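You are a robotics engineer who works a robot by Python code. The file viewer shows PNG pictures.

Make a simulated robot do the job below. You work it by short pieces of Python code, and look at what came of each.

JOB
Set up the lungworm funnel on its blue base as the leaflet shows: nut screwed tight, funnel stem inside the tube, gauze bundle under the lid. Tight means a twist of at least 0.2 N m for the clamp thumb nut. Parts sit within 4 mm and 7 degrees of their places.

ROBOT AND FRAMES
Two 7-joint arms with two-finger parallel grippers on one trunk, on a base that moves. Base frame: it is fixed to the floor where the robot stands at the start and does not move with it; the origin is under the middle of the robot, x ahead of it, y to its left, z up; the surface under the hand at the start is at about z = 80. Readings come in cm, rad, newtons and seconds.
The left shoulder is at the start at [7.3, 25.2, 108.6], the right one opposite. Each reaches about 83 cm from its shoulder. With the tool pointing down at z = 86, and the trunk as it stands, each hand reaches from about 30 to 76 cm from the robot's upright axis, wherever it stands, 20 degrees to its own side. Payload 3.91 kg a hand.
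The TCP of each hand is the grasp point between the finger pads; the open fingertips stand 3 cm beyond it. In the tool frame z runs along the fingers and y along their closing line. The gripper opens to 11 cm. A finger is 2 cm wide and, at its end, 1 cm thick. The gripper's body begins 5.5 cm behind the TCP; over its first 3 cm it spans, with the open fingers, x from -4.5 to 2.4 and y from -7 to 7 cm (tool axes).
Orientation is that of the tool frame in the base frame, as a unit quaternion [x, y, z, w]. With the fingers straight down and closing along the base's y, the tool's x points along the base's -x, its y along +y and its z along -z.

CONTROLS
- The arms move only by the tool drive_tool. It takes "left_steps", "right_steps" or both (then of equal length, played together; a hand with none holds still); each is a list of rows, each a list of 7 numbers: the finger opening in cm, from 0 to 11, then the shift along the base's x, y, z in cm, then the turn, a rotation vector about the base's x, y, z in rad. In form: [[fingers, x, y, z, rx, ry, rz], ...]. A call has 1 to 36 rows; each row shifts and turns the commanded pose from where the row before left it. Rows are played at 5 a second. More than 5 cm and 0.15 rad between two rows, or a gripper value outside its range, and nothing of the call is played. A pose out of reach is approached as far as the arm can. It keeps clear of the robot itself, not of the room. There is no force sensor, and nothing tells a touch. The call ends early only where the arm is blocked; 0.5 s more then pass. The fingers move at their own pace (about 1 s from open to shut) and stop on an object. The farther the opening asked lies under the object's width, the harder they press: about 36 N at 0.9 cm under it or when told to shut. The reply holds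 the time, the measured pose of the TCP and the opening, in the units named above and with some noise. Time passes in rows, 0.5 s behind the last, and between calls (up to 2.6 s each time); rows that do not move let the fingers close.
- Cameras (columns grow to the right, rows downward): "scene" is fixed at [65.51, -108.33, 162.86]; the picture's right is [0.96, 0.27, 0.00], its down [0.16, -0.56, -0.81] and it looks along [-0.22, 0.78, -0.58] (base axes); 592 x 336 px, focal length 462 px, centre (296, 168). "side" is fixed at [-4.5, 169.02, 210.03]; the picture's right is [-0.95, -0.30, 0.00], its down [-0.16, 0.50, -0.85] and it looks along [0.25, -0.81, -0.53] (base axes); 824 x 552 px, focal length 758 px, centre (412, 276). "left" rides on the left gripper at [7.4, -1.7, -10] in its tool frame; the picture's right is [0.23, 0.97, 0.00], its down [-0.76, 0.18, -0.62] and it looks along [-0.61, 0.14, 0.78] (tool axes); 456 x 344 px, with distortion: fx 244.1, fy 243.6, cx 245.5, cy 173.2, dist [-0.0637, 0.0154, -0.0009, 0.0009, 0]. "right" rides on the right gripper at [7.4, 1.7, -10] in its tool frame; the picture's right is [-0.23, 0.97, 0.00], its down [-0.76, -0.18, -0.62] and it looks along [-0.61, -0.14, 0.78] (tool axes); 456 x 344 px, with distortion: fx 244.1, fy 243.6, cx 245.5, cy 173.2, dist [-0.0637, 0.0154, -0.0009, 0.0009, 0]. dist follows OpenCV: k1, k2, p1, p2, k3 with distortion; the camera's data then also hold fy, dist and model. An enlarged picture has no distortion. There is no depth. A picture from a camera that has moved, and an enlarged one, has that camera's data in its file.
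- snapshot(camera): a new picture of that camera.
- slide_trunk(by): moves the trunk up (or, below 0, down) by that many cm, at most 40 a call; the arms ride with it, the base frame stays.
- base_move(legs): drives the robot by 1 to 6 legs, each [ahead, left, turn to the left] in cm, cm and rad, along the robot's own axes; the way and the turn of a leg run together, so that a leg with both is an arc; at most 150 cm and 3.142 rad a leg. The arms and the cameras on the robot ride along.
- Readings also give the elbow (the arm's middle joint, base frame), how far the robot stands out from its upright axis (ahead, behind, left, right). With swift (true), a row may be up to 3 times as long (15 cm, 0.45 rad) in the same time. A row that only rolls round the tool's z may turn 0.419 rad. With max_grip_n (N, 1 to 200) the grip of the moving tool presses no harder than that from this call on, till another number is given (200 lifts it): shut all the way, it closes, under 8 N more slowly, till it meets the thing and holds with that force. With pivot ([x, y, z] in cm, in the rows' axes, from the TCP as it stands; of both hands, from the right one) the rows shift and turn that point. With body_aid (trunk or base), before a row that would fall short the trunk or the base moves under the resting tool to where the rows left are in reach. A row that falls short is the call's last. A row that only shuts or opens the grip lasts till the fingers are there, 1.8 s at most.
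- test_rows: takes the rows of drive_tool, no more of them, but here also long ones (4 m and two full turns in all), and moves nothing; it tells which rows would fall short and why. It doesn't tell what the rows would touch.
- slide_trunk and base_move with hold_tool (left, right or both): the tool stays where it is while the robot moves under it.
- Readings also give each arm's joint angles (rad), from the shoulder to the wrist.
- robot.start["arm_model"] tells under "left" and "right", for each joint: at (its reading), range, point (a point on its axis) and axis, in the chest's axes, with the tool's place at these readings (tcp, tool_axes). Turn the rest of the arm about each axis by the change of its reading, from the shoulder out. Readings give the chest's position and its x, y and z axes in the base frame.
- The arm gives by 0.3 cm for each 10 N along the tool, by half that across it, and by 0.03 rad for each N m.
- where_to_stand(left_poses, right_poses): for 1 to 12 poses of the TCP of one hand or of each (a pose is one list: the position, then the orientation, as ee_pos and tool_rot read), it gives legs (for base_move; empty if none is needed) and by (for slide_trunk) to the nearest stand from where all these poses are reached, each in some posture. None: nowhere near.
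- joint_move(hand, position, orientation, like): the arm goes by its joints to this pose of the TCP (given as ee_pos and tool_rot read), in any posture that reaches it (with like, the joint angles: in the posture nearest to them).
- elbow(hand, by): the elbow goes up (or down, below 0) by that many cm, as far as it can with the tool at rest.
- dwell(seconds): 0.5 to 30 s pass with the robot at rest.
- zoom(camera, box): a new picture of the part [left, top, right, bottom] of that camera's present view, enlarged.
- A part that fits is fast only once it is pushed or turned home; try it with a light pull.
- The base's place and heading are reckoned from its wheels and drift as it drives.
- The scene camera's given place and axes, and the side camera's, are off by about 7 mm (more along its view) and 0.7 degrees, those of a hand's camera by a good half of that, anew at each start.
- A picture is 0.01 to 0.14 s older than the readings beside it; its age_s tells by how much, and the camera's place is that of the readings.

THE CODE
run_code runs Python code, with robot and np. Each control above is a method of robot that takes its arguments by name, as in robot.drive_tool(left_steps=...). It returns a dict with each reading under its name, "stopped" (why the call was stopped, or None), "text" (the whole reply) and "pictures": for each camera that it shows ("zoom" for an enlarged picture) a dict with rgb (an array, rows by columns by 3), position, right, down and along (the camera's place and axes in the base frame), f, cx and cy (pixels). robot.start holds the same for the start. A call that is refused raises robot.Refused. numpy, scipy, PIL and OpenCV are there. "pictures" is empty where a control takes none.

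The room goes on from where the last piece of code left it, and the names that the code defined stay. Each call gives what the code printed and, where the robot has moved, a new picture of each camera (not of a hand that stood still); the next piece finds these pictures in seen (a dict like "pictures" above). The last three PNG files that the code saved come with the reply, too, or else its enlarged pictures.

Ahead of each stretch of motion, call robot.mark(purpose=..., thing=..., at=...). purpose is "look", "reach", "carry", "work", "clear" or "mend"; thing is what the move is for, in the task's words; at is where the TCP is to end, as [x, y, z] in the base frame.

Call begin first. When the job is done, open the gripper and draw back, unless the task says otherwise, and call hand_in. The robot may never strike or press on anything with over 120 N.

Request:
begin()

```text
The code runs in /workdir/runs/start0.
clock: 0.0
left_ee_pos: [42.85, 5.38, 110.76]
left_tool_rot: [0.0, 1.0, 0.001, -0.001]
left_opening: 10.97
left_joint angles: [2.332, 0.326, -1.185, 1.744, -1.26, 1.97, -1.618]
left_elbow: [38.93, 33.27, 116.75]
right_ee_pos: [36.13, -34.3, 102.1]
right_tool_rot: [0.0, 1.0, 0.001, 0.0]
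right_opening: 11.01
right_joint angles: [1.833, 1.267, -0.799, 2.264, 1.848, -2.011, 1.026]
right_elbow: [19.38, -56.36, 107.41]
trunk travel left (down, up): [-35.0, 16.4]
robot x, y, heading: [0.36, 0.13, -0.006]
stands out: [48.1, 30.6, 40.0, 63.8]
chest position: [5.64, -0.02, 109.68]
chest axes: [[0.8595, 0.0, -0.5112], [0.0, 1.0, 0.0], [0.5112, 0.0, 0.8595]]
at 0 s; pictures: scene, right, left, side
```

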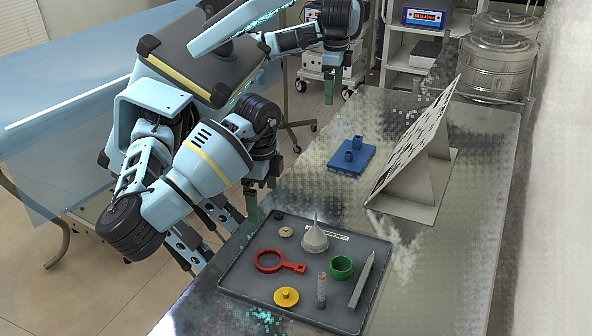

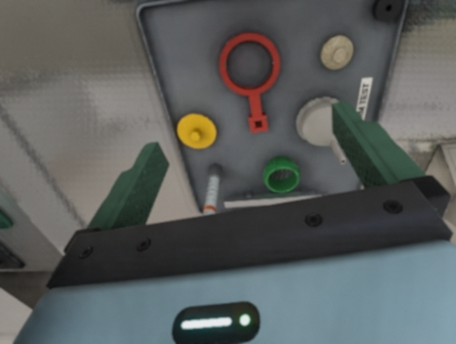

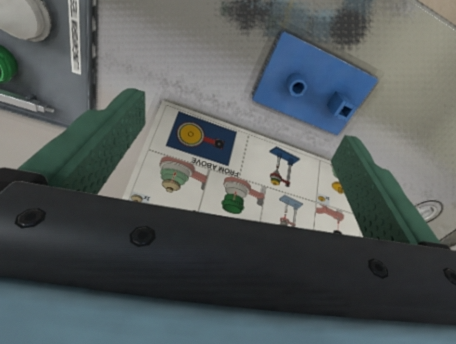

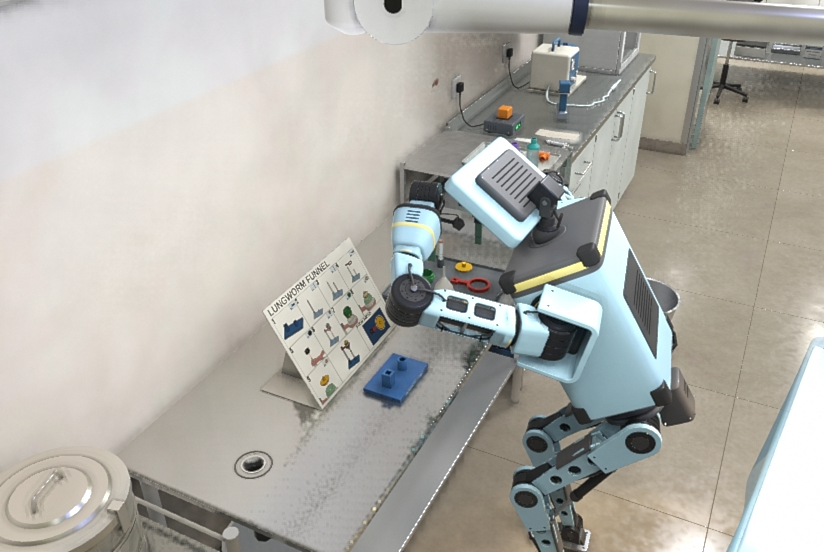

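```python
from PIL import Image
import cv2
def save(p,name):
    Image.fromarray(p['rgb']).save(name)
print(robot.start.keys())
print(robot.start['arm_model'])
z=robot.zoom(camera='side',box=[255,230,405,415]); print(z['text']); p=z['pictures']['zoom']; print(p['rgb'].shape); save(p,'a.png')
z=robot.zoom(camera='scene',box=[205,195,405,336]); save(z['pictures']['zoom'],'b.png')
z=robot.zoom(camera='left',box=[120,90,370,250]); save(z['pictures']['zoom'],'c.png')
```

```text
dict_keys(['stopped', 'text', 'clock', 'left_ee_pos', 'left_tool_rot', 'left_opening', 'left_joint angles', 'left_elbow', 'right_ee_pos', 'right_tool_rot', 'right_opening', 'right_joint angles', 'right_elbow', 'trunk travel left (down, up)', 'robot x, y, heading', 'stands out', 'chest position', 'chest axes', 'pictures', 'arm_model'])
{'left': {'at': [2.33106, 0.32568, -1.1856, 1.74341, -1.2603, 1.97065, -1.61844], 'range': [[-1.15192, 2.96706], [-0.40143, 2.56563], [-2.56563, 2.56563], [0.03491, 2.51327], [-2.86234, 2.86234], [-2.00713, 2.00713], [-3.00197, 3.00197]], 'point': [[2.0, 18.2, 0.0], [2.0, 25.2, 0.0], [8.85, 28.39, 6.52], [24.72, 33.21, 23.16], [25.14, 24.66, 28.85], [21.77, 5.45, 36.31], [24.58, 5.44, 31.58]], 'axis': [[0.0, -1.0, 0.0], [-0.6891, 0.0, 0.7247], [-0.6866, -0.3199, -0.6529], [0.7257, -0.356, -0.5887], [0.1613, 0.9199, -0.3574], [0.8586, 0.0478, 0.5105], [-0.5111, 0.0003, 0.8595]], 'slides': [False, False, False, False, False, False, False], 'tcp': [31.48, 5.44, 19.98], 'tool_axes': [[-0.8595, -0.0001, -0.5111], [0.0, 1.0, -0.0003], [0.5111, -0.0003, -0.8595]]}, 'right': {'at': [1.83312, 1.26781, -0.79954, 2.26352, 1.84848, -2.00992, 1.02643], 'range': [[-1.15192, 2.96706], [-0.40143, 2.56563], [-2.56563, 2.56563], [0.03491, 2.51327], [-2.86234, 2.86234], [-2.00713, 2.00713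], [-3.00197, 3.00197]], 'point': [[2.0, -18.2, 0.0], [2.0, -25.2, 0.0], [4.88, -34.73, 0.77], [13.03, -56.32, 5.13], [16.44, -50.51, 12.89], [20.31, -34.34, 25.53], [23.12, -34.33, 20.8]], 'axis': [[0.0, -1.0, 0.0], [0.2594, 0.0, -0.9658], [0.2881, -0.9545, 0.0774], [-0.8286, -0.208, 0.5199], [0.1855, 0.7741, 0.6053], [0.7351, -0.518, 0.4373], [0.5113, 0.0002, -0.8594]], 'slides': [False, False, False, False, False, False, False], 'tcp': [30.03, -34.33, 9.2], 'tool_axes': [[-0.8594, 0.0002, -0.5113], [0.0001, 1.0, 0.0002], [0.5113, 0.0002, -0.8594]]}}
2.98 times; it has an f, cx and cy of its own
(552, 824, 3)
at 0 s; pictures: a.png, b.png, c.png
```

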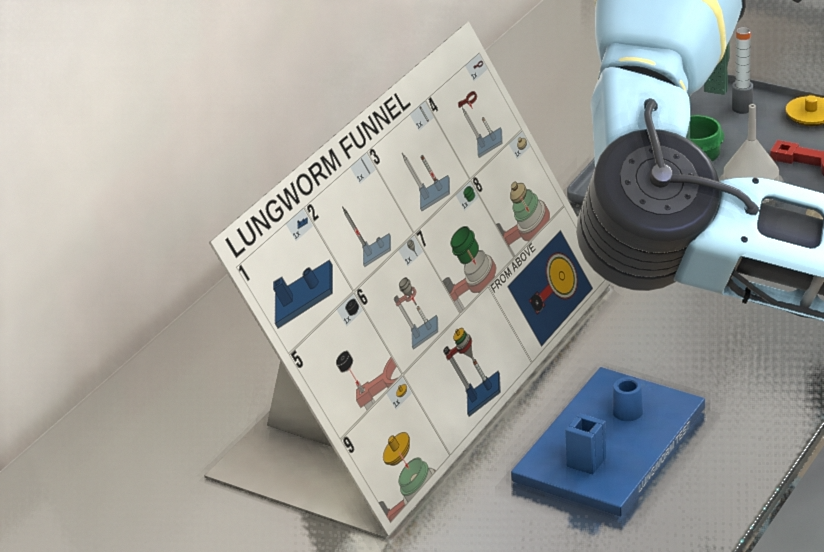

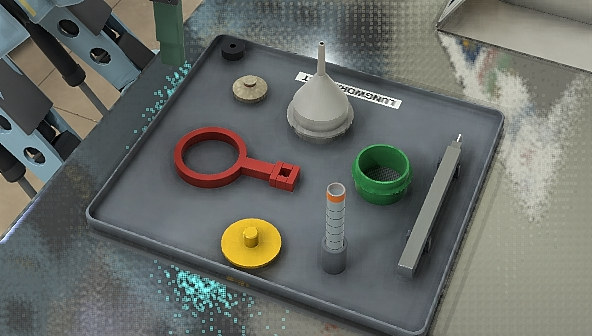

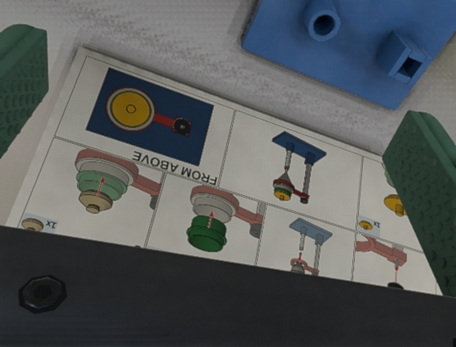

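```python
def Z(cam,box,name=None):
    z=robot.zoom(camera=cam,box=box); p=z['pictures']['zoom']
    if name: save(p,name)
    return p
pa=Z('side',[262,270,352,345],'a.png')
pb=Z('side',[305,235,395,320],'b.png')
pc=Z('side',[290,325,380,410],'c.png')
```

```text
at 0 s; pictures: a.png, b.png, c.png
```

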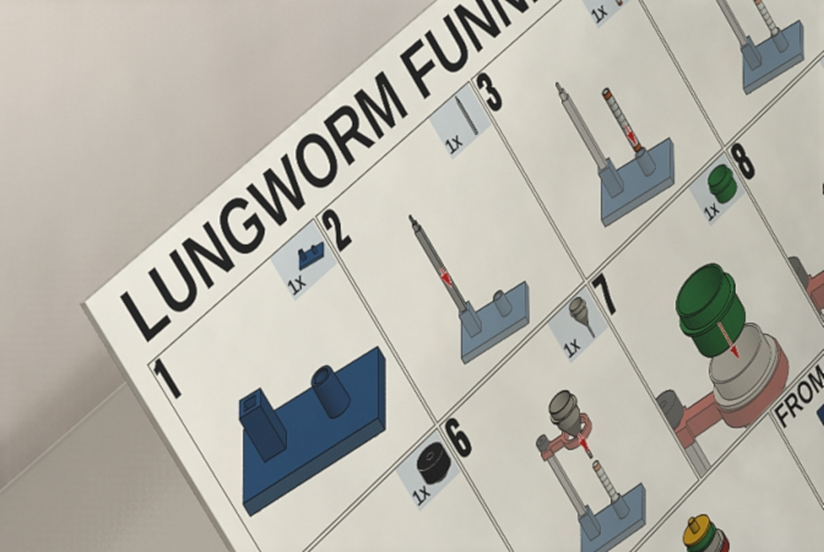

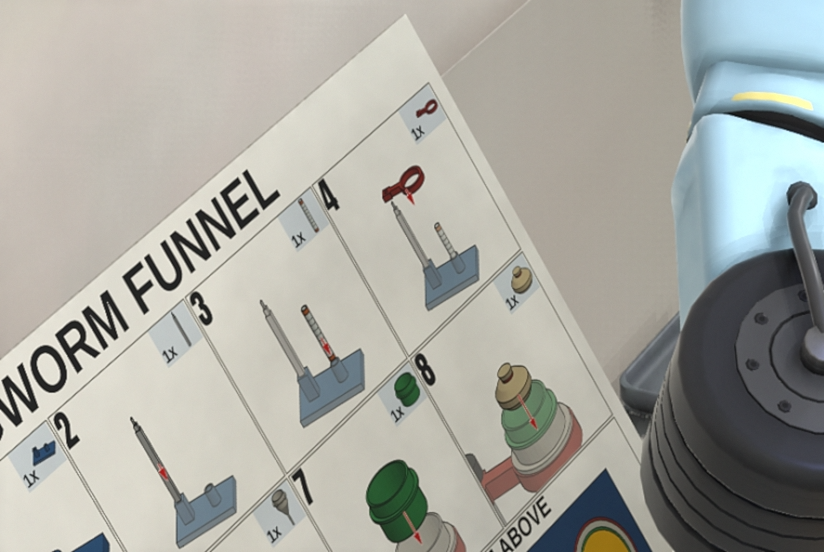

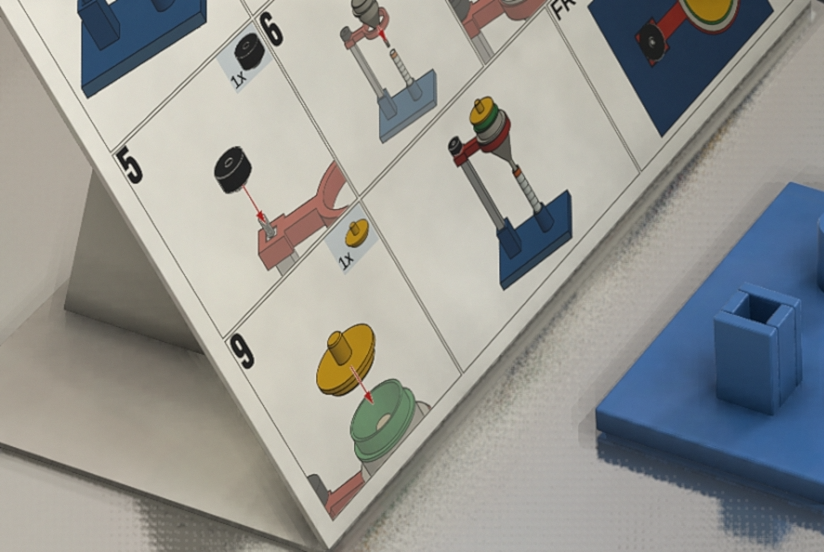

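```python
s1=Z('scene',[250,200,349,256],'a.png')
s2=Z('scene',[290,240,389,296],'b.png')
s3=Z('scene',[245,255,344,311],'c.png')
for k in ['position','right','down','along','f','cx','cy']: print(k,s1[k])
print(s1.keys())
```

```text
position [  65.51 -108.33  162.86]
right [0.9615 0.2747 0.    ]
down [ 0.1598 -0.5595 -0.8133]
along [-0.2234  0.782  -0.5819]
f 2760.1
cx 275.1
cy -190.8
dict_keys(['position', 'right', 'down', 'along', 'f', 'cx', 'cy', 'age_s', 'rgb'])
at 0 s; pictures: a.png, b.png, c.png
```

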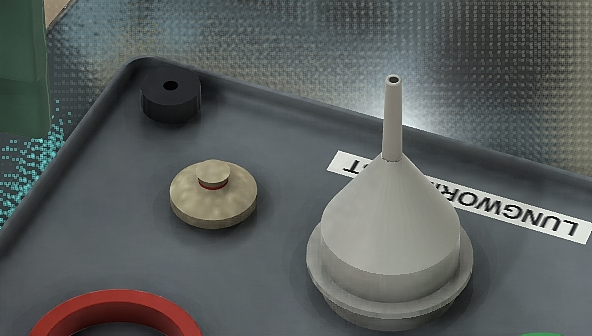

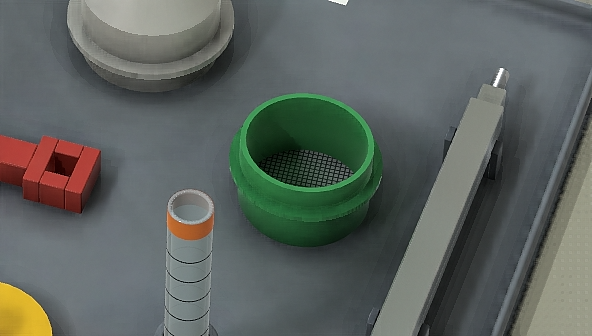

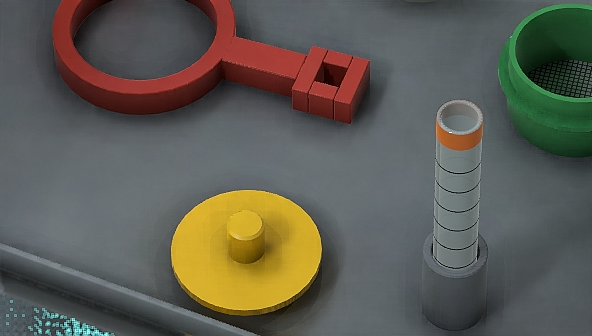

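```python
r1=Z('right',[170,10,330,130],'a.png')
r2=Z('right',[170,100,330,220],'b.png')
r3=Z('right',[280,0,440,170],'c.png')
```

```text
at 0 s; pictures: a.png, b.png, c.png
```

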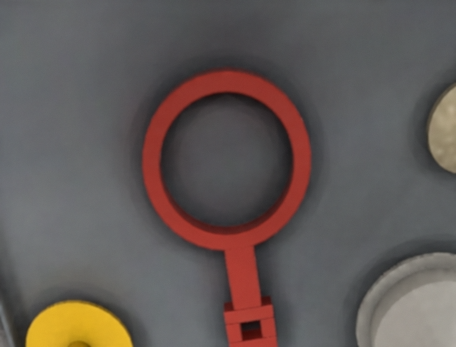

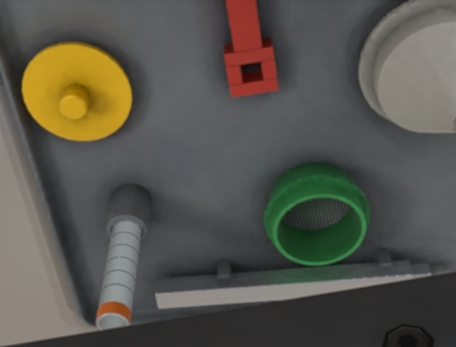

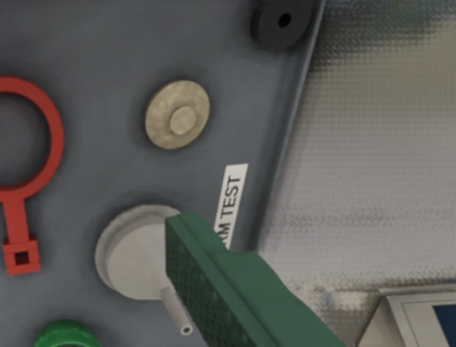

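```python
def ray(p,u,v):
    d=np.array(p['along'])+np.array(p['right'])*(u-p['cx'])/p['f']+np.array(p['down'])*(v-p['cy'])/p.get('fy',p['f'])
    return np.array(p['position'],float),d/np.linalg.norm(d)
def onz(p,u,v,z):
    o,d=ray(p,u,v); return o+d*(z-o[2])/d[2]
def tri(*obs):
    A=np.zeros((3,3));b=np.zeros(3);R_=[]
    for p,u,v in obs:
        o,d=ray(p,u,v);M=np.eye(3)-np.outer(d,d);A+=M;b+=M@o;R_.append((o,M))
    x=np.linalg.solve(A,b)
    return x.round(2),[round(float(np.linalg.norm(M@(x-o))),2) for o,M in R_]
def proj(p,X):
    X=np.atleast_2d(X)-np.array(p['position'])
    z=X@np.array(p['along'])
    return np.stack([p['cx']+p['f']*(X@np.array(p['right']))/z,p['cy']+p.get('fy',p['f'])*(X@np.array(p['down']))/z],1)
b1=Z('scene',[305,128,404,184],'a.png')
b2=Z('side',[330,335,467,427],'b.png')
b3=Z('left',[245,25,385,140],'c.png')
for p in (b1,b2,b3): print({k:v for k,v in p.items() if k!='rgb'})
print({k:v for k,v in robot.start['pictures']['left'].items() if k!='rgb'})
```

```text
{'position': array([  65.51, -108.33,  162.86]), 'right': array([0.9615, 0.2747, 0.    ]), 'down': array([ 0.1598, -0.5595, -0.8133]), 'along': array([-0.2234,  0.782 , -0.5819]), 'f': 2760.1, 'cx': -53.8, 'cy': 239.8, 'age_s': 0.081}
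{'position': array([ -4.5 , 169.02, 210.03]), 'right': array([-0.9548, -0.2972,  0.    ]), 'down': array([-0.1562,  0.5018, -0.8507]), 'along': array([ 0.2528, -0.8123, -0.5256]), 'f': 4549.8, 'cx': 493.0, 'cy': -354.0, 'age_s': 0.082}
{'position': array([ 35.48,   3.71, 120.69]), 'right': array([-2.261e-01,  9.741e-01, -1.000e-04]), 'down': array([0.7627, 0.1771, 0.622 ]), 'along': array([ 0.6059,  0.1406, -0.783 ]), 'f': 701.3, 'cx': 20.9, 'cy': 442.5, 'age_s': 0.053}
{'position': array([ 35.48,   3.71, 120.69]), 'right': array([-2.261e-01,  9.741e-01, -1.000e-04]), 'down': array([0.7627, 0.1771, 0.622 ]), 'along': array([ 0.6059,  0.1406, -0.783 ]), 'f': 244.1, 'cx': 245.5, 'cy': 173.2, 'fy': 243.6, 'dist': array([-0.0637,  0.0154, -0.0009,  0.0009,  0.    ]), 'model': 'radial', 'age_s': 0.053}
at 0 s; pictures: a.png, b.png, c.png
```

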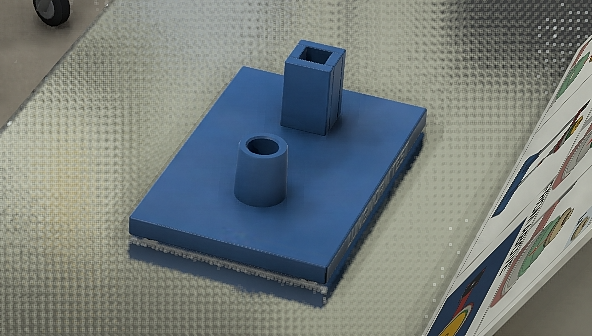

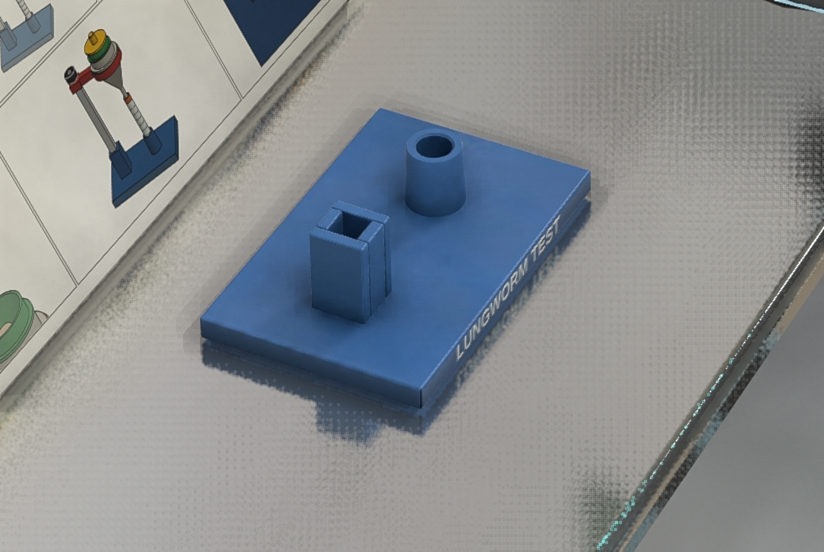

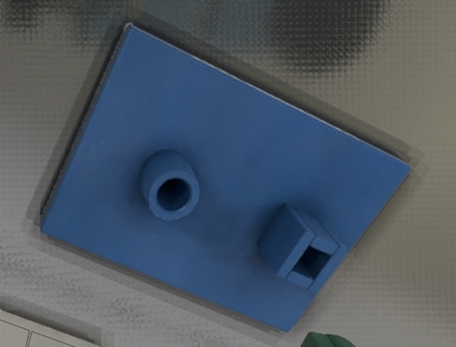

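```python
pts={'c00':((130,217),(590,170),(129,24)),'c10':((327,266),(381,108),(42,232)),'c11':((427,108),(201,318),(289,332)),'c01':((244,67),(421,390),(411,168)),
'round':((263,146),(434.5,146),(174,195)),'sq':((316,55),(350.5,224),(312,262))}
for k,(a,b,c) in pts.items():
    print(k,tri((b1,*a),(b2,*b),(b3,*c)),tri((b1,*a),(b2,*b)),tri((b1,*a),(b3,*c)),tri((b2,*b),(b3,*c)))
print('nut',tri((s1,171,86),(r3,285,20)))
print('gauze',tri((s1,213,170),(r3,183,120)))
print('funnel tip',tri((s1,393.5,79),(r3,187,329)))
print('sieve',tri((s2,307,143),(r2,319,229)))
print('tube',tri((s2,190,206),(r2,113,323)))
print('lid',tri((s3,245,223),(r2,73,106)))
print('ringsq',tri((s3,334,71),(r2,252,72)))
print('stud',tri((s2,503,71),(r2,430,270)))
```

```text
c00 (array([40.69,  9.93, 78.83]), [1.3, 0.67, 1.12]) (array([41.34,  9.05, 78.82]), [0.72, 0.72]) (array([40.75, 10.97, 77.28]), [0.94, 0.94]) (array([39.9 , 10.31, 79.96]), [0.33, 0.33])
c10 (array([51.81,  8.21, 78.82]), [0.98, 0.83, 0.64]) (array([52.09,  7.42, 78.85]), [0.75, 0.75]) (array([52.3 ,  9.05, 77.65]), [0.39, 0.39]) (array([50.98,  8.62, 79.87]), [0.08, 0.08])
c11 (array([54.55, 25.42, 79.06]), [1.36, 0.99, 1.14]) (array([54.96, 24.  , 78.71]), [0.75, 0.75]) (array([55.45, 28.  , 76.48]), [0.07, 0.07]) (array([53.57, 25.85, 80.43]), [0.14, 0.14])
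c01 (array([43.55, 27.24, 79.08]), [1.65, 0.93, 1.39]) (array([44.2 , 25.67, 78.63]), [0.78, 0.78]) (array([43.84, 31.06, 75.23]), [0.35, 0.35]) (array([42.64, 27.7 , 80.55]), [0.06, 0.06])
round (array([47.1 , 14.21, 81.92]), [1.14, 0.84, 0.9]) (array([47.54, 13.09, 81.84]), [0.69, 0.69]) (array([47.5 , 15.67, 80.08]), [0.39, 0.39]) (array([46.28, 14.61, 83.13]), [0.03, 0.03])
sq (array([48.4 , 22.37, 83.35]), [1.38, 0.93, 1.13]) (array([48.91, 20.91, 83.05]), [0.72, 0.72]) (array([49.01, 25.  , 80.64]), [0.13, 0.13]) (array([47.52, 22.77, 84.68]), [0.02, 0.02])
nut (array([ 34.36, -16.28,  77.71]), [0.21, 0.21])
gauze (array([ 38.29, -22.51,  78.98]), [0.17, 0.17])
funnel tip (array([ 47.07, -25.4 ,  89.11]), [0.4, 0.4])
sieve (array([ 55.23, -32.64,  81.18]), [0.28, 0.28])
tube (array([ 52.79, -43.59,  88.55]), [0.19, 0.19])
lid (array([ 44.78, -43.97,  80.45]), [0.02, 0.02])
ringsq (array([ 45.67, -34.49,  78.99]), [0.04, 0.04])
stud (array([ 61.84, -25.84,  79.9 ]), [0.14, 0.14])
at 0 s; pictures: none, as the robot has not moved
```

```python
f1=Z('scene',[285,58,384,114],'a.png')
f2=Z('scene',[215,170,314,226],'b.png')
f3=Z('side',[400,205,537,297],'c.png')
for nm,P in (('L',robot.start['left_ee_pos']),('R',robot.start['right_ee_pos'])):
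    for s in (-1,1):
        X=np.array(P)+[0,s*6,-3]
        print(nm,s,proj(f1,X),proj(f2,X),proj(f3,X))
```

```text
L -1 [[243.2124498  224.52349921]] [[ 661.8124498  -445.17650079]] [[189.40939764 302.59103091]]
L 1 [[300.07079592 113.9149869 ]] [[ 718.67079592 -555.7850131 ]] [[111.52649435 437.76970422]]
R -1 [[-206.63508467  917.54990484]] [[211.96491533 247.84990484]] [[519.50817497 101.55401651]]
R 1 [[-96.94053806 720.23856047]] [[321.65946194  50.53856047]] [[467.62462208 207.44670404]]
at 0 s; pictures: a.png, b.png, c.png
```

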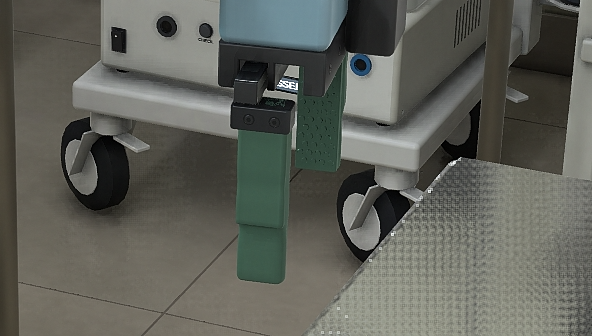

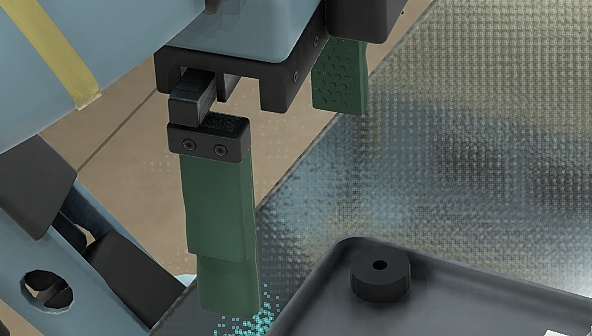

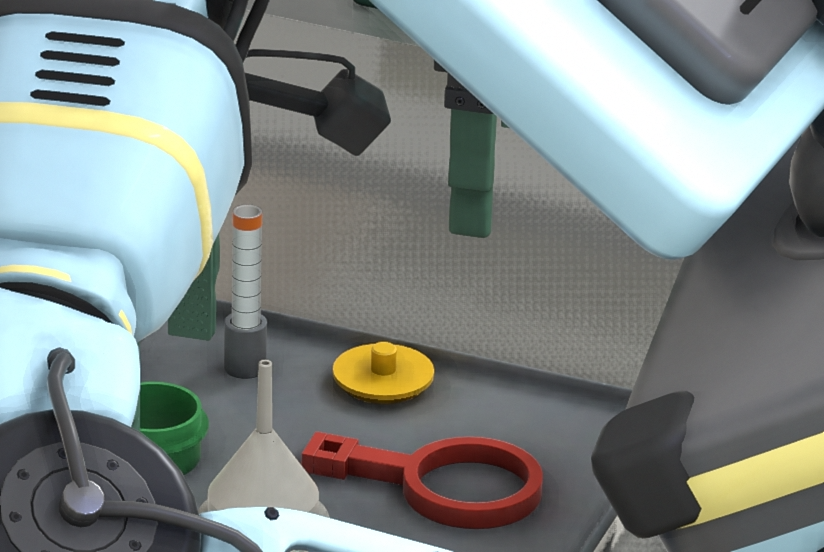

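```python
from scipy.spatial.transform import Rotation as Ro
def up(p,k=2): return cv2.resize(p['rgb'],None,fx=k,fy=k,interpolation=cv2.INTER_CUBIC)
h1=Z('right',[110,120,206,192]);h2=Z('right',[305,85,401,157])
h3=Z('left',[85,70,181,142]);h4=Z('left',[305,115,401,187])
def tips(P,q,op=11):
    Rm=Ro.from_quat(q).as_matrix()
    return {(s,x,o):np.array(P)+Rm@np.array([x,s*(op/2+o),3]) for s in(-1,1) for x in(-1,1) for o in (0,1)}
ims=[]
for p,h in((h1,'right'),(h2,'right'),(h3,'left'),(h4,'left')):
    im=p['rgb'].copy()
    for k,X in tips(robot.start[h+'_ee_pos'],robot.start[h+'_tool_rot']).items():
        u,v=proj(p,X)[0]
        if 0<u<456 and 0<v<344:
            cv2.circle(im,(int(round(u)),int(round(v))),2,(255,0,0),-1); print(h,k,round(u,1),round(v,1))
    ims.append(im)
Image.fromarray(np.vstack([np.hstack(ims[:2]),np.hstack(ims[2:])])).save('a.png')
```

```text
right (-1, -1, 0) 285.1 221.0
right (-1, -1, 1) 222.5 233.1
right (-1, 1, 0) 223.8 106.5
right (-1, 1, 1) 156.8 120.7
right (1, -1, 0) 138.7 237.2
right (1, -1, 1) 215.6 222.3
right (1, 1, 0) 138.2 98.3
right (1, 1, 1) 222.0 80.5
left (-1, -1, 0) 327.9 308.6
left (-1, -1, 1) 250.5 293.5
left (-1, 1, 0) 326.8 168.9
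left (-1, 1, 1) 242.4 151.0
left (1, -1, 0) 78.2 250.6
left (1, -1, 1) 141.7 263.0
left (1, 1, 0) 140.3 135.0
left (1, 1, 1) 208.4 149.5
at 0 s; pictures: a.png
```

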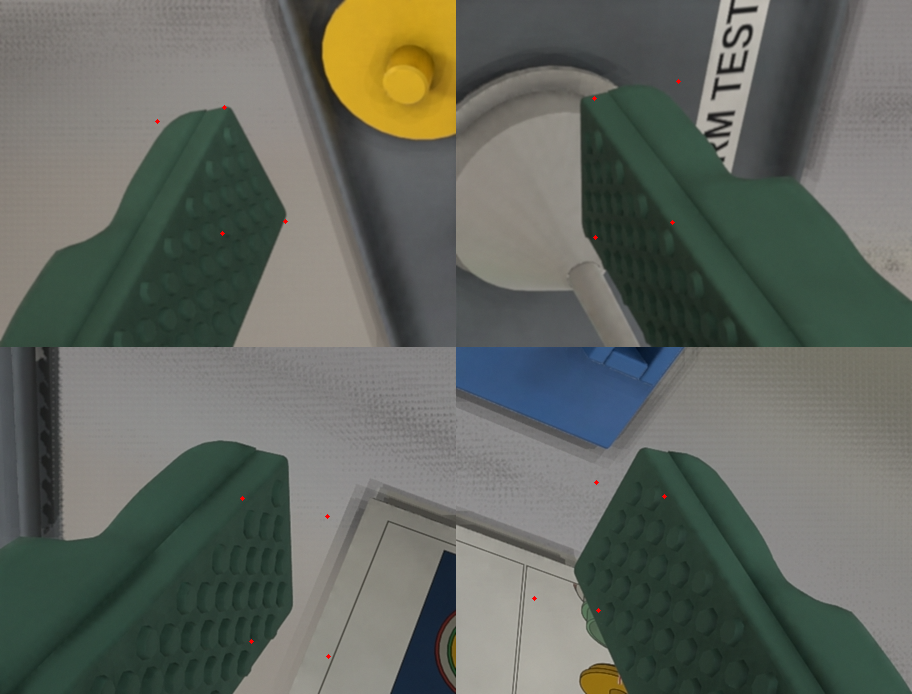

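```python
from scipy.optimize import least_squares
state={h:(np.array(robot.start[h+'_ee_pos']),np.array(robot.start[h+'_tool_rot'])) for h in('left','right')}
CAL={c:np.zeros(6) for c in('scene','side','left','right')}   # corrections in the camera's own axes
def corr(p,cam,c=None):
    c=CAL[cam] if c is None else c
    M=np.array([p['right'],p['down'],p['along']],float).T
    U,_,Vt=np.linalg.svd(M);M=U@Vt
    pos=np.array(p['position'])+M@c[:3]
    M2=M@Ro.from_rotvec(c[3:]).as_matrix()
    q=dict(p);q['position']=pos;q['right'],q['down'],q['along']=M2.T
    return q
for p,c in [(b1,'scene'),(b2,'side'),(b3,'left'),(s1,'scene'),(s2,'scene'),(s3,'scene'),(r1,'right'),(r2,'right'),(r3,'right'),(f1,'scene'),(f2,'scene'),(f3,'side'),(h1,'right'),(h2,'right'),(h3,'left'),(h4,'left')]: p['cam']=c
def Z(cam,box,name=None):
    z=robot.zoom(camera=cam,box=[int(round(b)) for b in box]); p=z['pictures']['zoom'];p['cam']=cam
    if name: save(p,name)
    return p
def C(p): return corr(p,p['cam'])
def toolpt(h,v,st=None):
    P,q=(st or state)[h]; return P+Ro.from_quat(q).apply(v)
KN=[] # (pic,u,v,X,sigma_px)
OB={} # name -> list of (pic,u,v)
oL=10.97/2;oR=5.5
KN+=[(f1,260.5,281,toolpt('left',[0,-oL-.8,3]),3),(f1,317,169.5,toolpt('left',[0,oL,3]),2),
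     (f2,227,314,toolpt('right',[0,-oR-.8,3]),3),(f2,336.5,111,toolpt('right',[0,oR,3]),2),
     (f3,469,236,toolpt('right',[0,oR+.8,3]),3),(f3,190,337,toolpt('left',[0,-oL,3]),2),
     (h3,289,110,toolpt('left',[1,-oL,3]),4),(h3,293,260,toolpt('left',[-1,-oL,3]),4),(h4,187,100,toolpt('left',[1,oL,3]),4),(h4,118,223,toolpt('left',[-1,oL,3]),4),
     (h1,227,106,toolpt('right',[1,-oR,3]),4),(h1,287,214,toolpt('right',[-1,-oR,3]),4),(h2,125,97,toolpt('right',[1,oR,3]),4),(h2,127,234,toolpt('right',[-1,oR,3]),4)]
for k,(a,b,c) in pts.items(): OB[k]=[(b1,*a),(b2,*b),(b3,*c)]
OB['nut']=[(s1,171,86),(r3,285,20)]
OB['gauze']=[(s1,213,170),(r3,183,120)]
OB['ftip']=[(s1,393.5,79),(r3,187,329),(f3,265,362.5)]
OB['sieve']=[(s2,307,143),(r2,319,229)]
OB['tube']=[(s2,190,206),(r2,113,324),(f3,247.5,212)]
OB['lid']=[(s3,245,223),(r2,73,106),(f3,384,348)]
OB['ringsq']=[(s3,334,71),(r2,252,73),(f3,332,443)]
OB['ringc']=[(r1,227,163),(f3,473,473)]
def BA(verbose=True):
    cams=list(CAL);names=list(OB)
    X0=[tri(*[(C(o[0]),o[1],o[2]) for o in OB[n]])[0] for n in names]
    x0=np.concatenate([CAL[c] for c in cams]+X0)
    def res(x,show=False):
        cs={c:x[6*i:6*i+6] for i,c in enumerate(cams)};r=[]
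        for c in cams:
            s=np.array([.7,.7,1.5,.012,.012,.012])*(1 if c in('scene','side') else .6)
            r+=list(cs[c]/s)
        for p,u,v,X,s in KN:
            e=proj(corr(p,p['cam'],cs[p['cam']]),X)[0]-[u,v];r+=list(e/s)
            if show:print('kn',p['cam'],e.round(1))
        for i,n in enumerate(names):
            X=x[24+3*i:27+3*i];es=[]
            for o in OB[n]:
                p,u,v=o[:3];s=o[3] if len(o)>3 else 1.5
                e=proj(corr(p,p['cam'],cs[p['cam']]),X)[0]-[u,v];r+=list(e/s);es.append((p['cam'],e.round(1).tolist()))
            if show:print(n,X.round(2),es)
        return np.array(r)
    s=least_squares(res,x0,loss='soft_l1',f_scale=2,x_scale='jac')
    for i,c in enumerate(cams): CAL[c]=s.x[6*i:6*i+6]
    if verbose:
        res(s.x,True)
    for c in cams:print(c,CAL[c][:3].round(2),np.degrees(CAL[c][3:]).round(2))
    return {n:s.x[24+3*i:27+3*i] for i,n in enumerate(names)}
PT=BA()
```

```text
kn scene [ 0.1 -1.8]
kn scene [-0.6 -0.2]
kn scene [ 1.  -3.1]
kn scene [0.4 1.8]
kn side [-0.  -0.2]
kn side [-0.5 -0.3]
kn left [ 0.  -4.2]
kn left [0.6 5.3]
kn left [ 1.1 -2.8]
kn left [-2.1  3.1]
kn right [ 0.3 -2.3]
kn right [0.7 1.9]
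kn right [-0.5  0.2]
kn right [-0.9 -1. ]
c00 [40.59 10.05 81.3 ] [('scene', [-0.4, 0.6]), ('side', [1.6, -0.1]), ('left', [0.5, 2.0])]
c10 [51.31  8.45 81.32] [('scene', [-0.1, -0.4]), ('side', [-0.7, 0.1]), ('left', [-0.4, -0.8])]
c11 [54.08 25.06 81.31] [('scene', [-0.1, 0.1]), ('side', [-0.1, -0.1]), ('left', [0.1, -0.0])]
c01 [43.4  26.79 81.29] [('scene', [0.0, -0.3]), ('side', [-0.6, -0.1]), ('left', [-0.2, -0.8])]
round [46.78 14.13 84.32] [('scene', [0.8, -0.1]), ('side', [0.2, -0.0]), ('left', [0.0, -0.5])]
sq [48.09 21.98 85.57] [('scene', [-0.0, 0.0]), ('side', [0.2, 0.1]), ('left', [-0.0, 0.2])]
nut [ 33.83 -17.94  82.12] [('scene', [0.2, -0.1]), ('right', [-0.2, -0.1])]
gauze [ 37.47 -23.27  82.58] [('scene', [0.0, -0.0]), ('right', [-0.0, -0.0])]
ftip [ 45.91 -25.55  91.43] [('scene', [0.1, 0.7]), ('right', [1.0, 1.0]), ('side', [1.0, 0.1])]
sieve [ 53.87 -32.37  83.47] [('scene', [-0.1, 0.1]), ('right', [0.1, 0.1])]
tube [ 51.58 -42.82  90.27] [('scene', [0.5, -0.2]), ('right', [-0.3, -0.4]), ('side', [0.4, -0.1])]
lid [ 43.76 -43.21  82.68] [('scene', [0.3, -0.2]), ('right', [-0.5, 0.0]), ('side', [0.2, 0.3])]
ringsq [ 44.55 -34.23  81.7 ] [('scene', [-1.8, 0.0]), ('right', [0.1, 0.1]), ('side', [-2.5, -0.0])]
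ringc [ 36.5  -33.71  81.54] [('right', [0.1, 0.2]), ('side', [0.3, 0.1])]
scene [ 0.14 -0.25  0.48] [ 0.99 -0.49  0.22]
side [ 0.15 -0.39 -0.2 ] [ 0.25 -0.09  0.34]
left [-0.07  0.25  1.36] [-0.2  -0.04 -0.15]
right [ 0.03  0.02 -0.31] [-0.28  0.09  0.16]
at 0 s; pictures: none, as the robot has not moved
```

```python
p1=Z('scene',[315,245,414,301]);p2=Z('scene',[305,270,404,326])
Image.fromarray(up(p1)).save('a.png');Image.fromarray(up(p2)).save('b.png')
p3=Z('right',[205,150,345,230]);Image.fromarray(up(p3)).save('c.png')
```

```text
at 0 s; pictures: a.png, b.png, c.png
```

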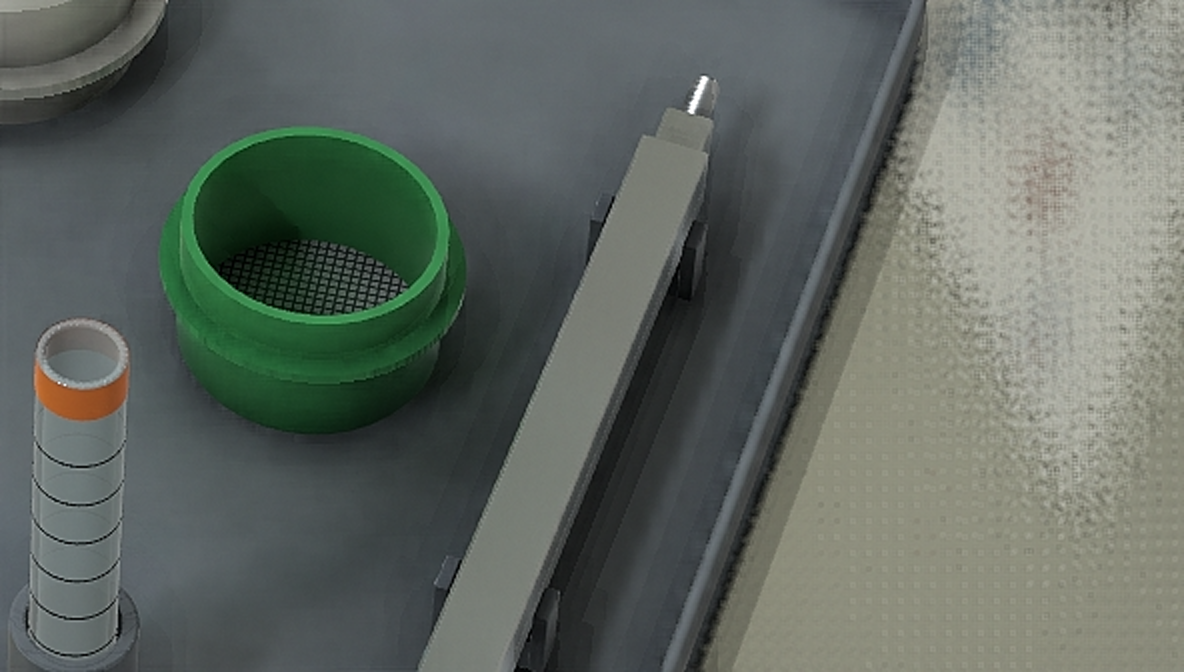

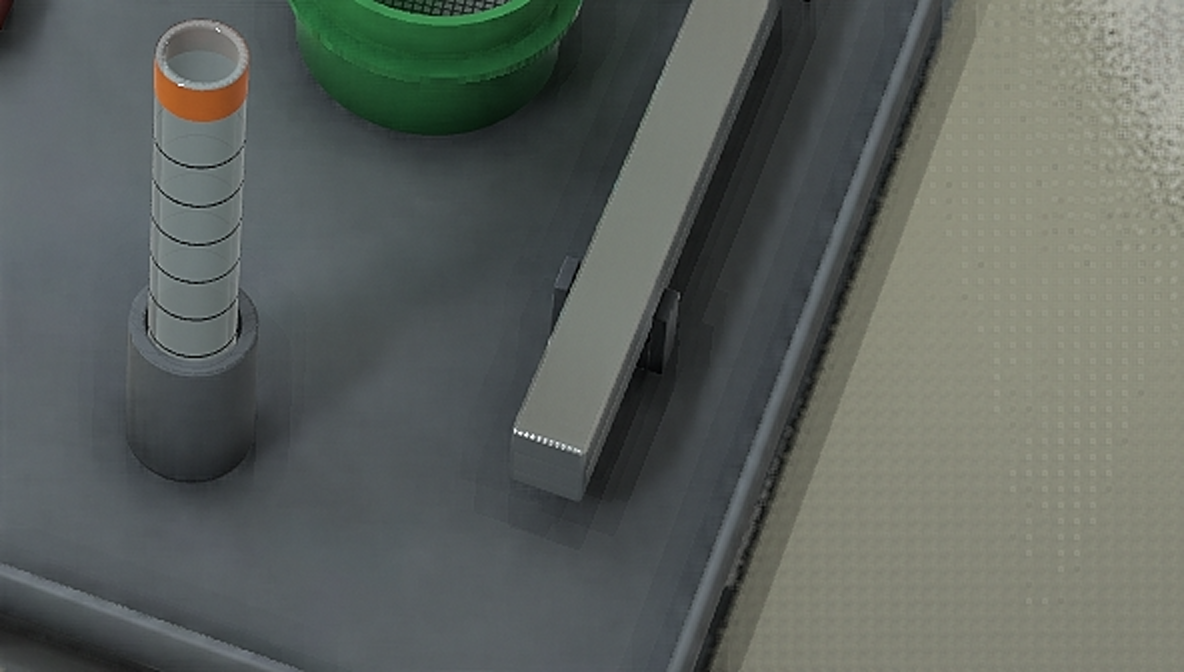

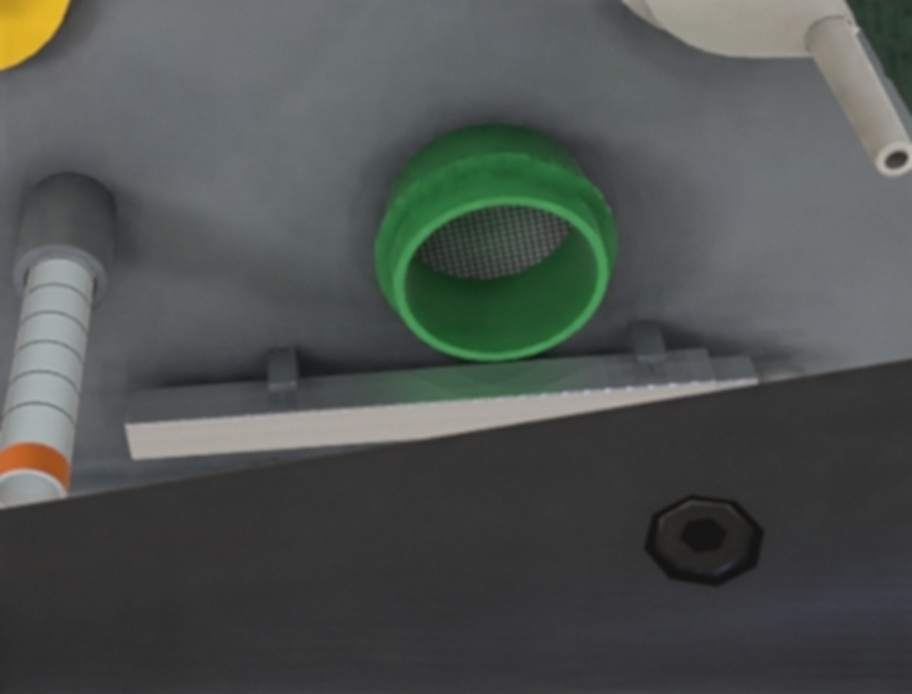

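```python
def T(*obs,k=1): return tri(*[(C(p),(u+.5)/k-.5,(v+.5)/k-.5) for p,u,v in obs])
def OZ(p,u,v,z,k=1): return onz(C(p),(u+.5)/k-.5,(v+.5)/k-.5,z).round(2)
print('butt near top',T((p2,513,430),(p3,125,424),k=2))
print('butt far top',T((p2,585,453),(p3,133,458),k=2))
print('butt near bot',T((p2,513,479),(p3,130,395),k=2))
print('shoulder near top',T((p1,644,135),(p3,715,381),k=2))
print('tenon near top',T((p1,666,109),(p3,757,379),k=2))
for z in (82.3,82.5,82.7):
    print(z,OZ(p2,513,430,z,2),OZ(p2,585,453,z,2),OZ(p1,644,135,z,2),OZ(p1,709,154,z,2),OZ(p1,666,109,z-.2,2),OZ(p1,713,121,z-.2,2),OZ(p1,708,80,z-.6,2))
# socket top
print('socket outer',[OZ(b2,u,v,85.57) for u,v in((310,230),(336,201),(390,216),(366,246))])
print('socket inner',[OZ(b2,u,v,85.57) for u,v in((328,229),(343,211),(372,219),(358,238))])
print('round',[OZ(b2,u,v,84.32) for u,v in((416,146),(453,146),(406,146),(463,146))])
```

```text
butt near top (array([ 57.52, -43.01,  82.52]), [0.0, 0.0])
butt far top (array([ 58.84, -43.16,  82.53]), [0.0, 0.0])
butt near bot (array([ 57.63, -43.01,  81.26]), [0.05, 0.05])
shoulder near top (array([ 59.55, -27.32,  82.57]), [0.03, 0.03])
tenon near top (array([ 59.87, -26.23,  82.39]), [0.02, 0.02])
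82.3 [ 57.49 -42.83  82.3 ] [ 58.82 -42.98  82.3 ] [ 59.54 -27.01  82.3 ] [ 60.87 -27.18  82.3 ] [ 59.84 -25.97  82.1 ] [ 60.8  -26.05  82.1 ] [ 60.51 -24.51  81.7 ]
82.5 [ 57.51 -42.99  82.5 ] [ 58.84 -43.14  82.5 ] [ 59.55 -27.21  82.5 ] [ 60.88 -27.38  82.5 ] [ 59.85 -26.17  82.3 ] [ 60.81 -26.25  82.3 ] [ 60.53 -24.72  81.9 ]
82.7 [ 57.53 -43.15  82.7 ] [ 58.86 -43.3   82.7 ] [ 59.57 -27.41  82.7 ] [ 60.89 -27.58  82.7 ] [ 59.87 -26.37  82.5 ] [ 60.83 -26.45  82.5 ] [ 60.54 -24.92  82.1 ]
socket outer [array([49.65, 22.88, 85.57]), array([49.22, 20.65, 85.57]), array([46.62, 20.96, 85.57]), array([46.97, 23.22, 85.57])]
socket inner [array([48.92, 22.59, 85.57]), array([48.7 , 21.22, 85.57]), array([47.31, 21.38, 85.57]), array([47.48, 22.8 , 85.57])]
round [array([47.59, 14.38, 84.32]), array([45.99, 13.9 , 84.32]), array([48.02, 14.51, 84.32]), array([45.56, 13.77, 84.32])]
at 0 s; pictures: none, as the robot has not moved
```

```python
from scipy.spatial.transform import Slerp
from scipy.interpolate import PchipInterpolator
def Rzx(z,x):
    z=np.array(z,float);z/=np.linalg.norm(z);x=np.array(x,float);x-=z*(x@z);x/=np.linalg.norm(x)
    return Ro.from_matrix(np.array([x,np.cross(z,x),z]).T)
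def hd(deg): return np.array([np.cos(np.radians(deg)),np.sin(np.radians(deg)),0])
UP=np.array([0,0,1.])
def Rdown(camdeg): return Rzx(-UP,hd(camdeg))      # tool down, camera toward heading camdeg
def Rside(head,pitch):                              # tool points along heading, pitched down, camera on top
    a=np.radians(pitch);return Rzx(hd(head)*np.cos(a)-UP*np.sin(a),hd(head)*np.sin(a)+UP*np.cos(a))
CMD={h:[np.array(robot.start[h+'_ee_pos'],float),Rdown(180),11.] for h in('left','right')}
LAST=robot.start
def dense(start,wps,blend):
    # polyline in position+rotation with rounded corners; returns fine samples
    Ps=[start[0]]+[np.array(w[0],float) for w in wps];Rs=[start[1]]+[w[1] for w in wps];Gs=[start[2]]+[w[2] for w in wps]
    L=[max(np.linalg.norm(Ps[i+1]-Ps[i]),(Rs[i+1]*Rs[i].inv()).magnitude()*32,1e-3) for i in range(len(wps))]
    S=np.r_[0,np.cumsum(L)];s=np.linspace(0,S[-1],max(20,int(S[-1]*10)))
    P=np.stack([np.interp(s,S,[p[k] for p in Ps]) for k in range(3)],1);Q=Slerp(S,Ro.concatenate(Rs))(s).as_quat();G=np.interp(s,S,Gs)
    for i in range(1,len(Q)):
        if Q[i]@Q[i-1]<0:Q[i]*=-1
    if blend>0 and len(wps)>1:
        ds=s[1]-s[0];P2=P.copy();Q2=Q.copy()
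        for i in range(len(s)):
            w=min(int(blend/ds),i,len(s)-1-i);P2[i]=P[i-w:i+w+1].mean(0);Q2[i]=Q[i-w:i+w+1].mean(0)
        P,Q=P2,Q2/np.linalg.norm(Q2,axis=1)[:,None]
    return s,P,Q,G
def ease(n):
    if n<=2: return np.arange(1,n+1)/n
    k=min(3,n//2);v=np.ones(n)
    for i in range(k): v[i]=v[n-1-i]=(i+1)/(k+1)
    return np.cumsum(v)/v.sum()
def plan(h,wps,v=4.2,blend=2.5,n=None,start=None):
    st=start or CMD[h];s,P,Q,G=dense(st,wps,blend)
    if n is None:
        n=1
        while np.diff(np.r_[0,ease(n)]).max()*s[-1]>v: n+=1
    t=ease(n)*s[-1];rows=[];p0,R0=st[0],st[1];sl=Slerp(s,Ro.from_quat(Q))
    for ti in np.clip(t,0,s[-1]):
        p=np.array([np.interp(ti,s,P[:,k]) for k in range(3)]);R=sl(ti)
        rows.append([float(np.clip(np.interp(ti,s,G),0,11))]+list(map(float,p-p0))+list(map(float,(R*R0.inv()).as_rotvec())));p0,R0=p,R
    return rows
def apply_rows(st,rows):
    p,R,g=st
    for r in rows: p=p+np.array(r[1:4]);R=Ro.from_rotvec(r[4:7])*R;g=r[0]
    return [p,R,g]
def report(r):
    global LAST;LAST=r
    for h in('left','right'):
        if h+'_ee_pos' in r:
            state[h]=(np.array(r[h+'_ee_pos']),np.array(r[h+'_tool_rot']))
            e=state[h][0]-CMD[h][0];er=(Ro.from_quat(state[h][1])*CMD[h][1].inv()).as_rotvec()
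            print(h,state[h][0],'err',e.round(2),er.round(3),'open',r[h+'_opening'],'q',r[h+'_joint angles'],'elb',r[h+'_elbow'])
    print('t',r['clock'],'stopped',r['stopped'],'chest',r.get('chest position'))
def drive(left=None,right=None,**kw):
    n=max(len(left or []),len(right or []));R_={}
    for h,rows in(('left',left),('right',right)):
        if rows: R_[h]=rows+[[rows[-1][0],0,0,0,0,0,0]]*(n-len(rows))
    k=int(np.ceil(n/36));m=int(np.ceil(n/k))
    for i in range(0,n,m):
        r=robot.drive_tool(**{h+'_steps':R_[h][i:i+m] for h in R_},**kw)
        for h in R_: CMD[h]=apply_rows(CMD[h],R_[h][i:i+m])
        if r['stopped']: print(r['text']);break
    report(r);return r
def test(h,wps):
    rows=[];p0,R0,_=CMD[h]
    for p,R,g in wps:
        rows.append([g]+list(map(float,np.array(p)-p0))+list(map(float,(R*R0.inv()).as_rotvec())));p0,R0=np.array(p),R
    r=robot.test_rows(**{h+'_steps':rows});print(r['text']);return r
butt=np.array([58.18,-43.08,81.88]);pdir=hd(82.6)
SQ=PT['sq'].copy();RD=PT['round'].copy();BY=80.6
for a in (0,15,25):
    Rg=Ro.from_rotvec(hd(-7.4)*np.radians(-a))*Rdown(82.6)
    G=butt+pdir*10.5-Rg.apply([0,0,2.0])
    Rp=Rside(BY,a);Pp=np.array([SQ[0],SQ[1],81.3+10.5])-Rp.apply([0,0,2.0])
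    print('a',a);test('right',[(G+[0,0,10],Rg,5),(G,Rg,5),(G+[0,0,15],Rg,0),(Pp+[0,0,7],Rp,0),(Pp,Rp,0)])
```

```text
a 0
every row is in reach
a 15
right hand would fall short: row 4, 5 (row 4: the arm would meet the other arm; short by 9.5 cm and 0.279 rad; another posture of the arm reaches the last pose; with body_aid the robot looks for a place from which the rows are in reach)
a 25
right hand would fall short: row 4, 5 (row 4: the arm would meet the other arm; short by 10.5 cm and 0.297 rad; another posture of the arm reaches the last pose; with body_aid the robot looks for a place from which the rows are in reach)
at 0 s; pictures: scene, side
```

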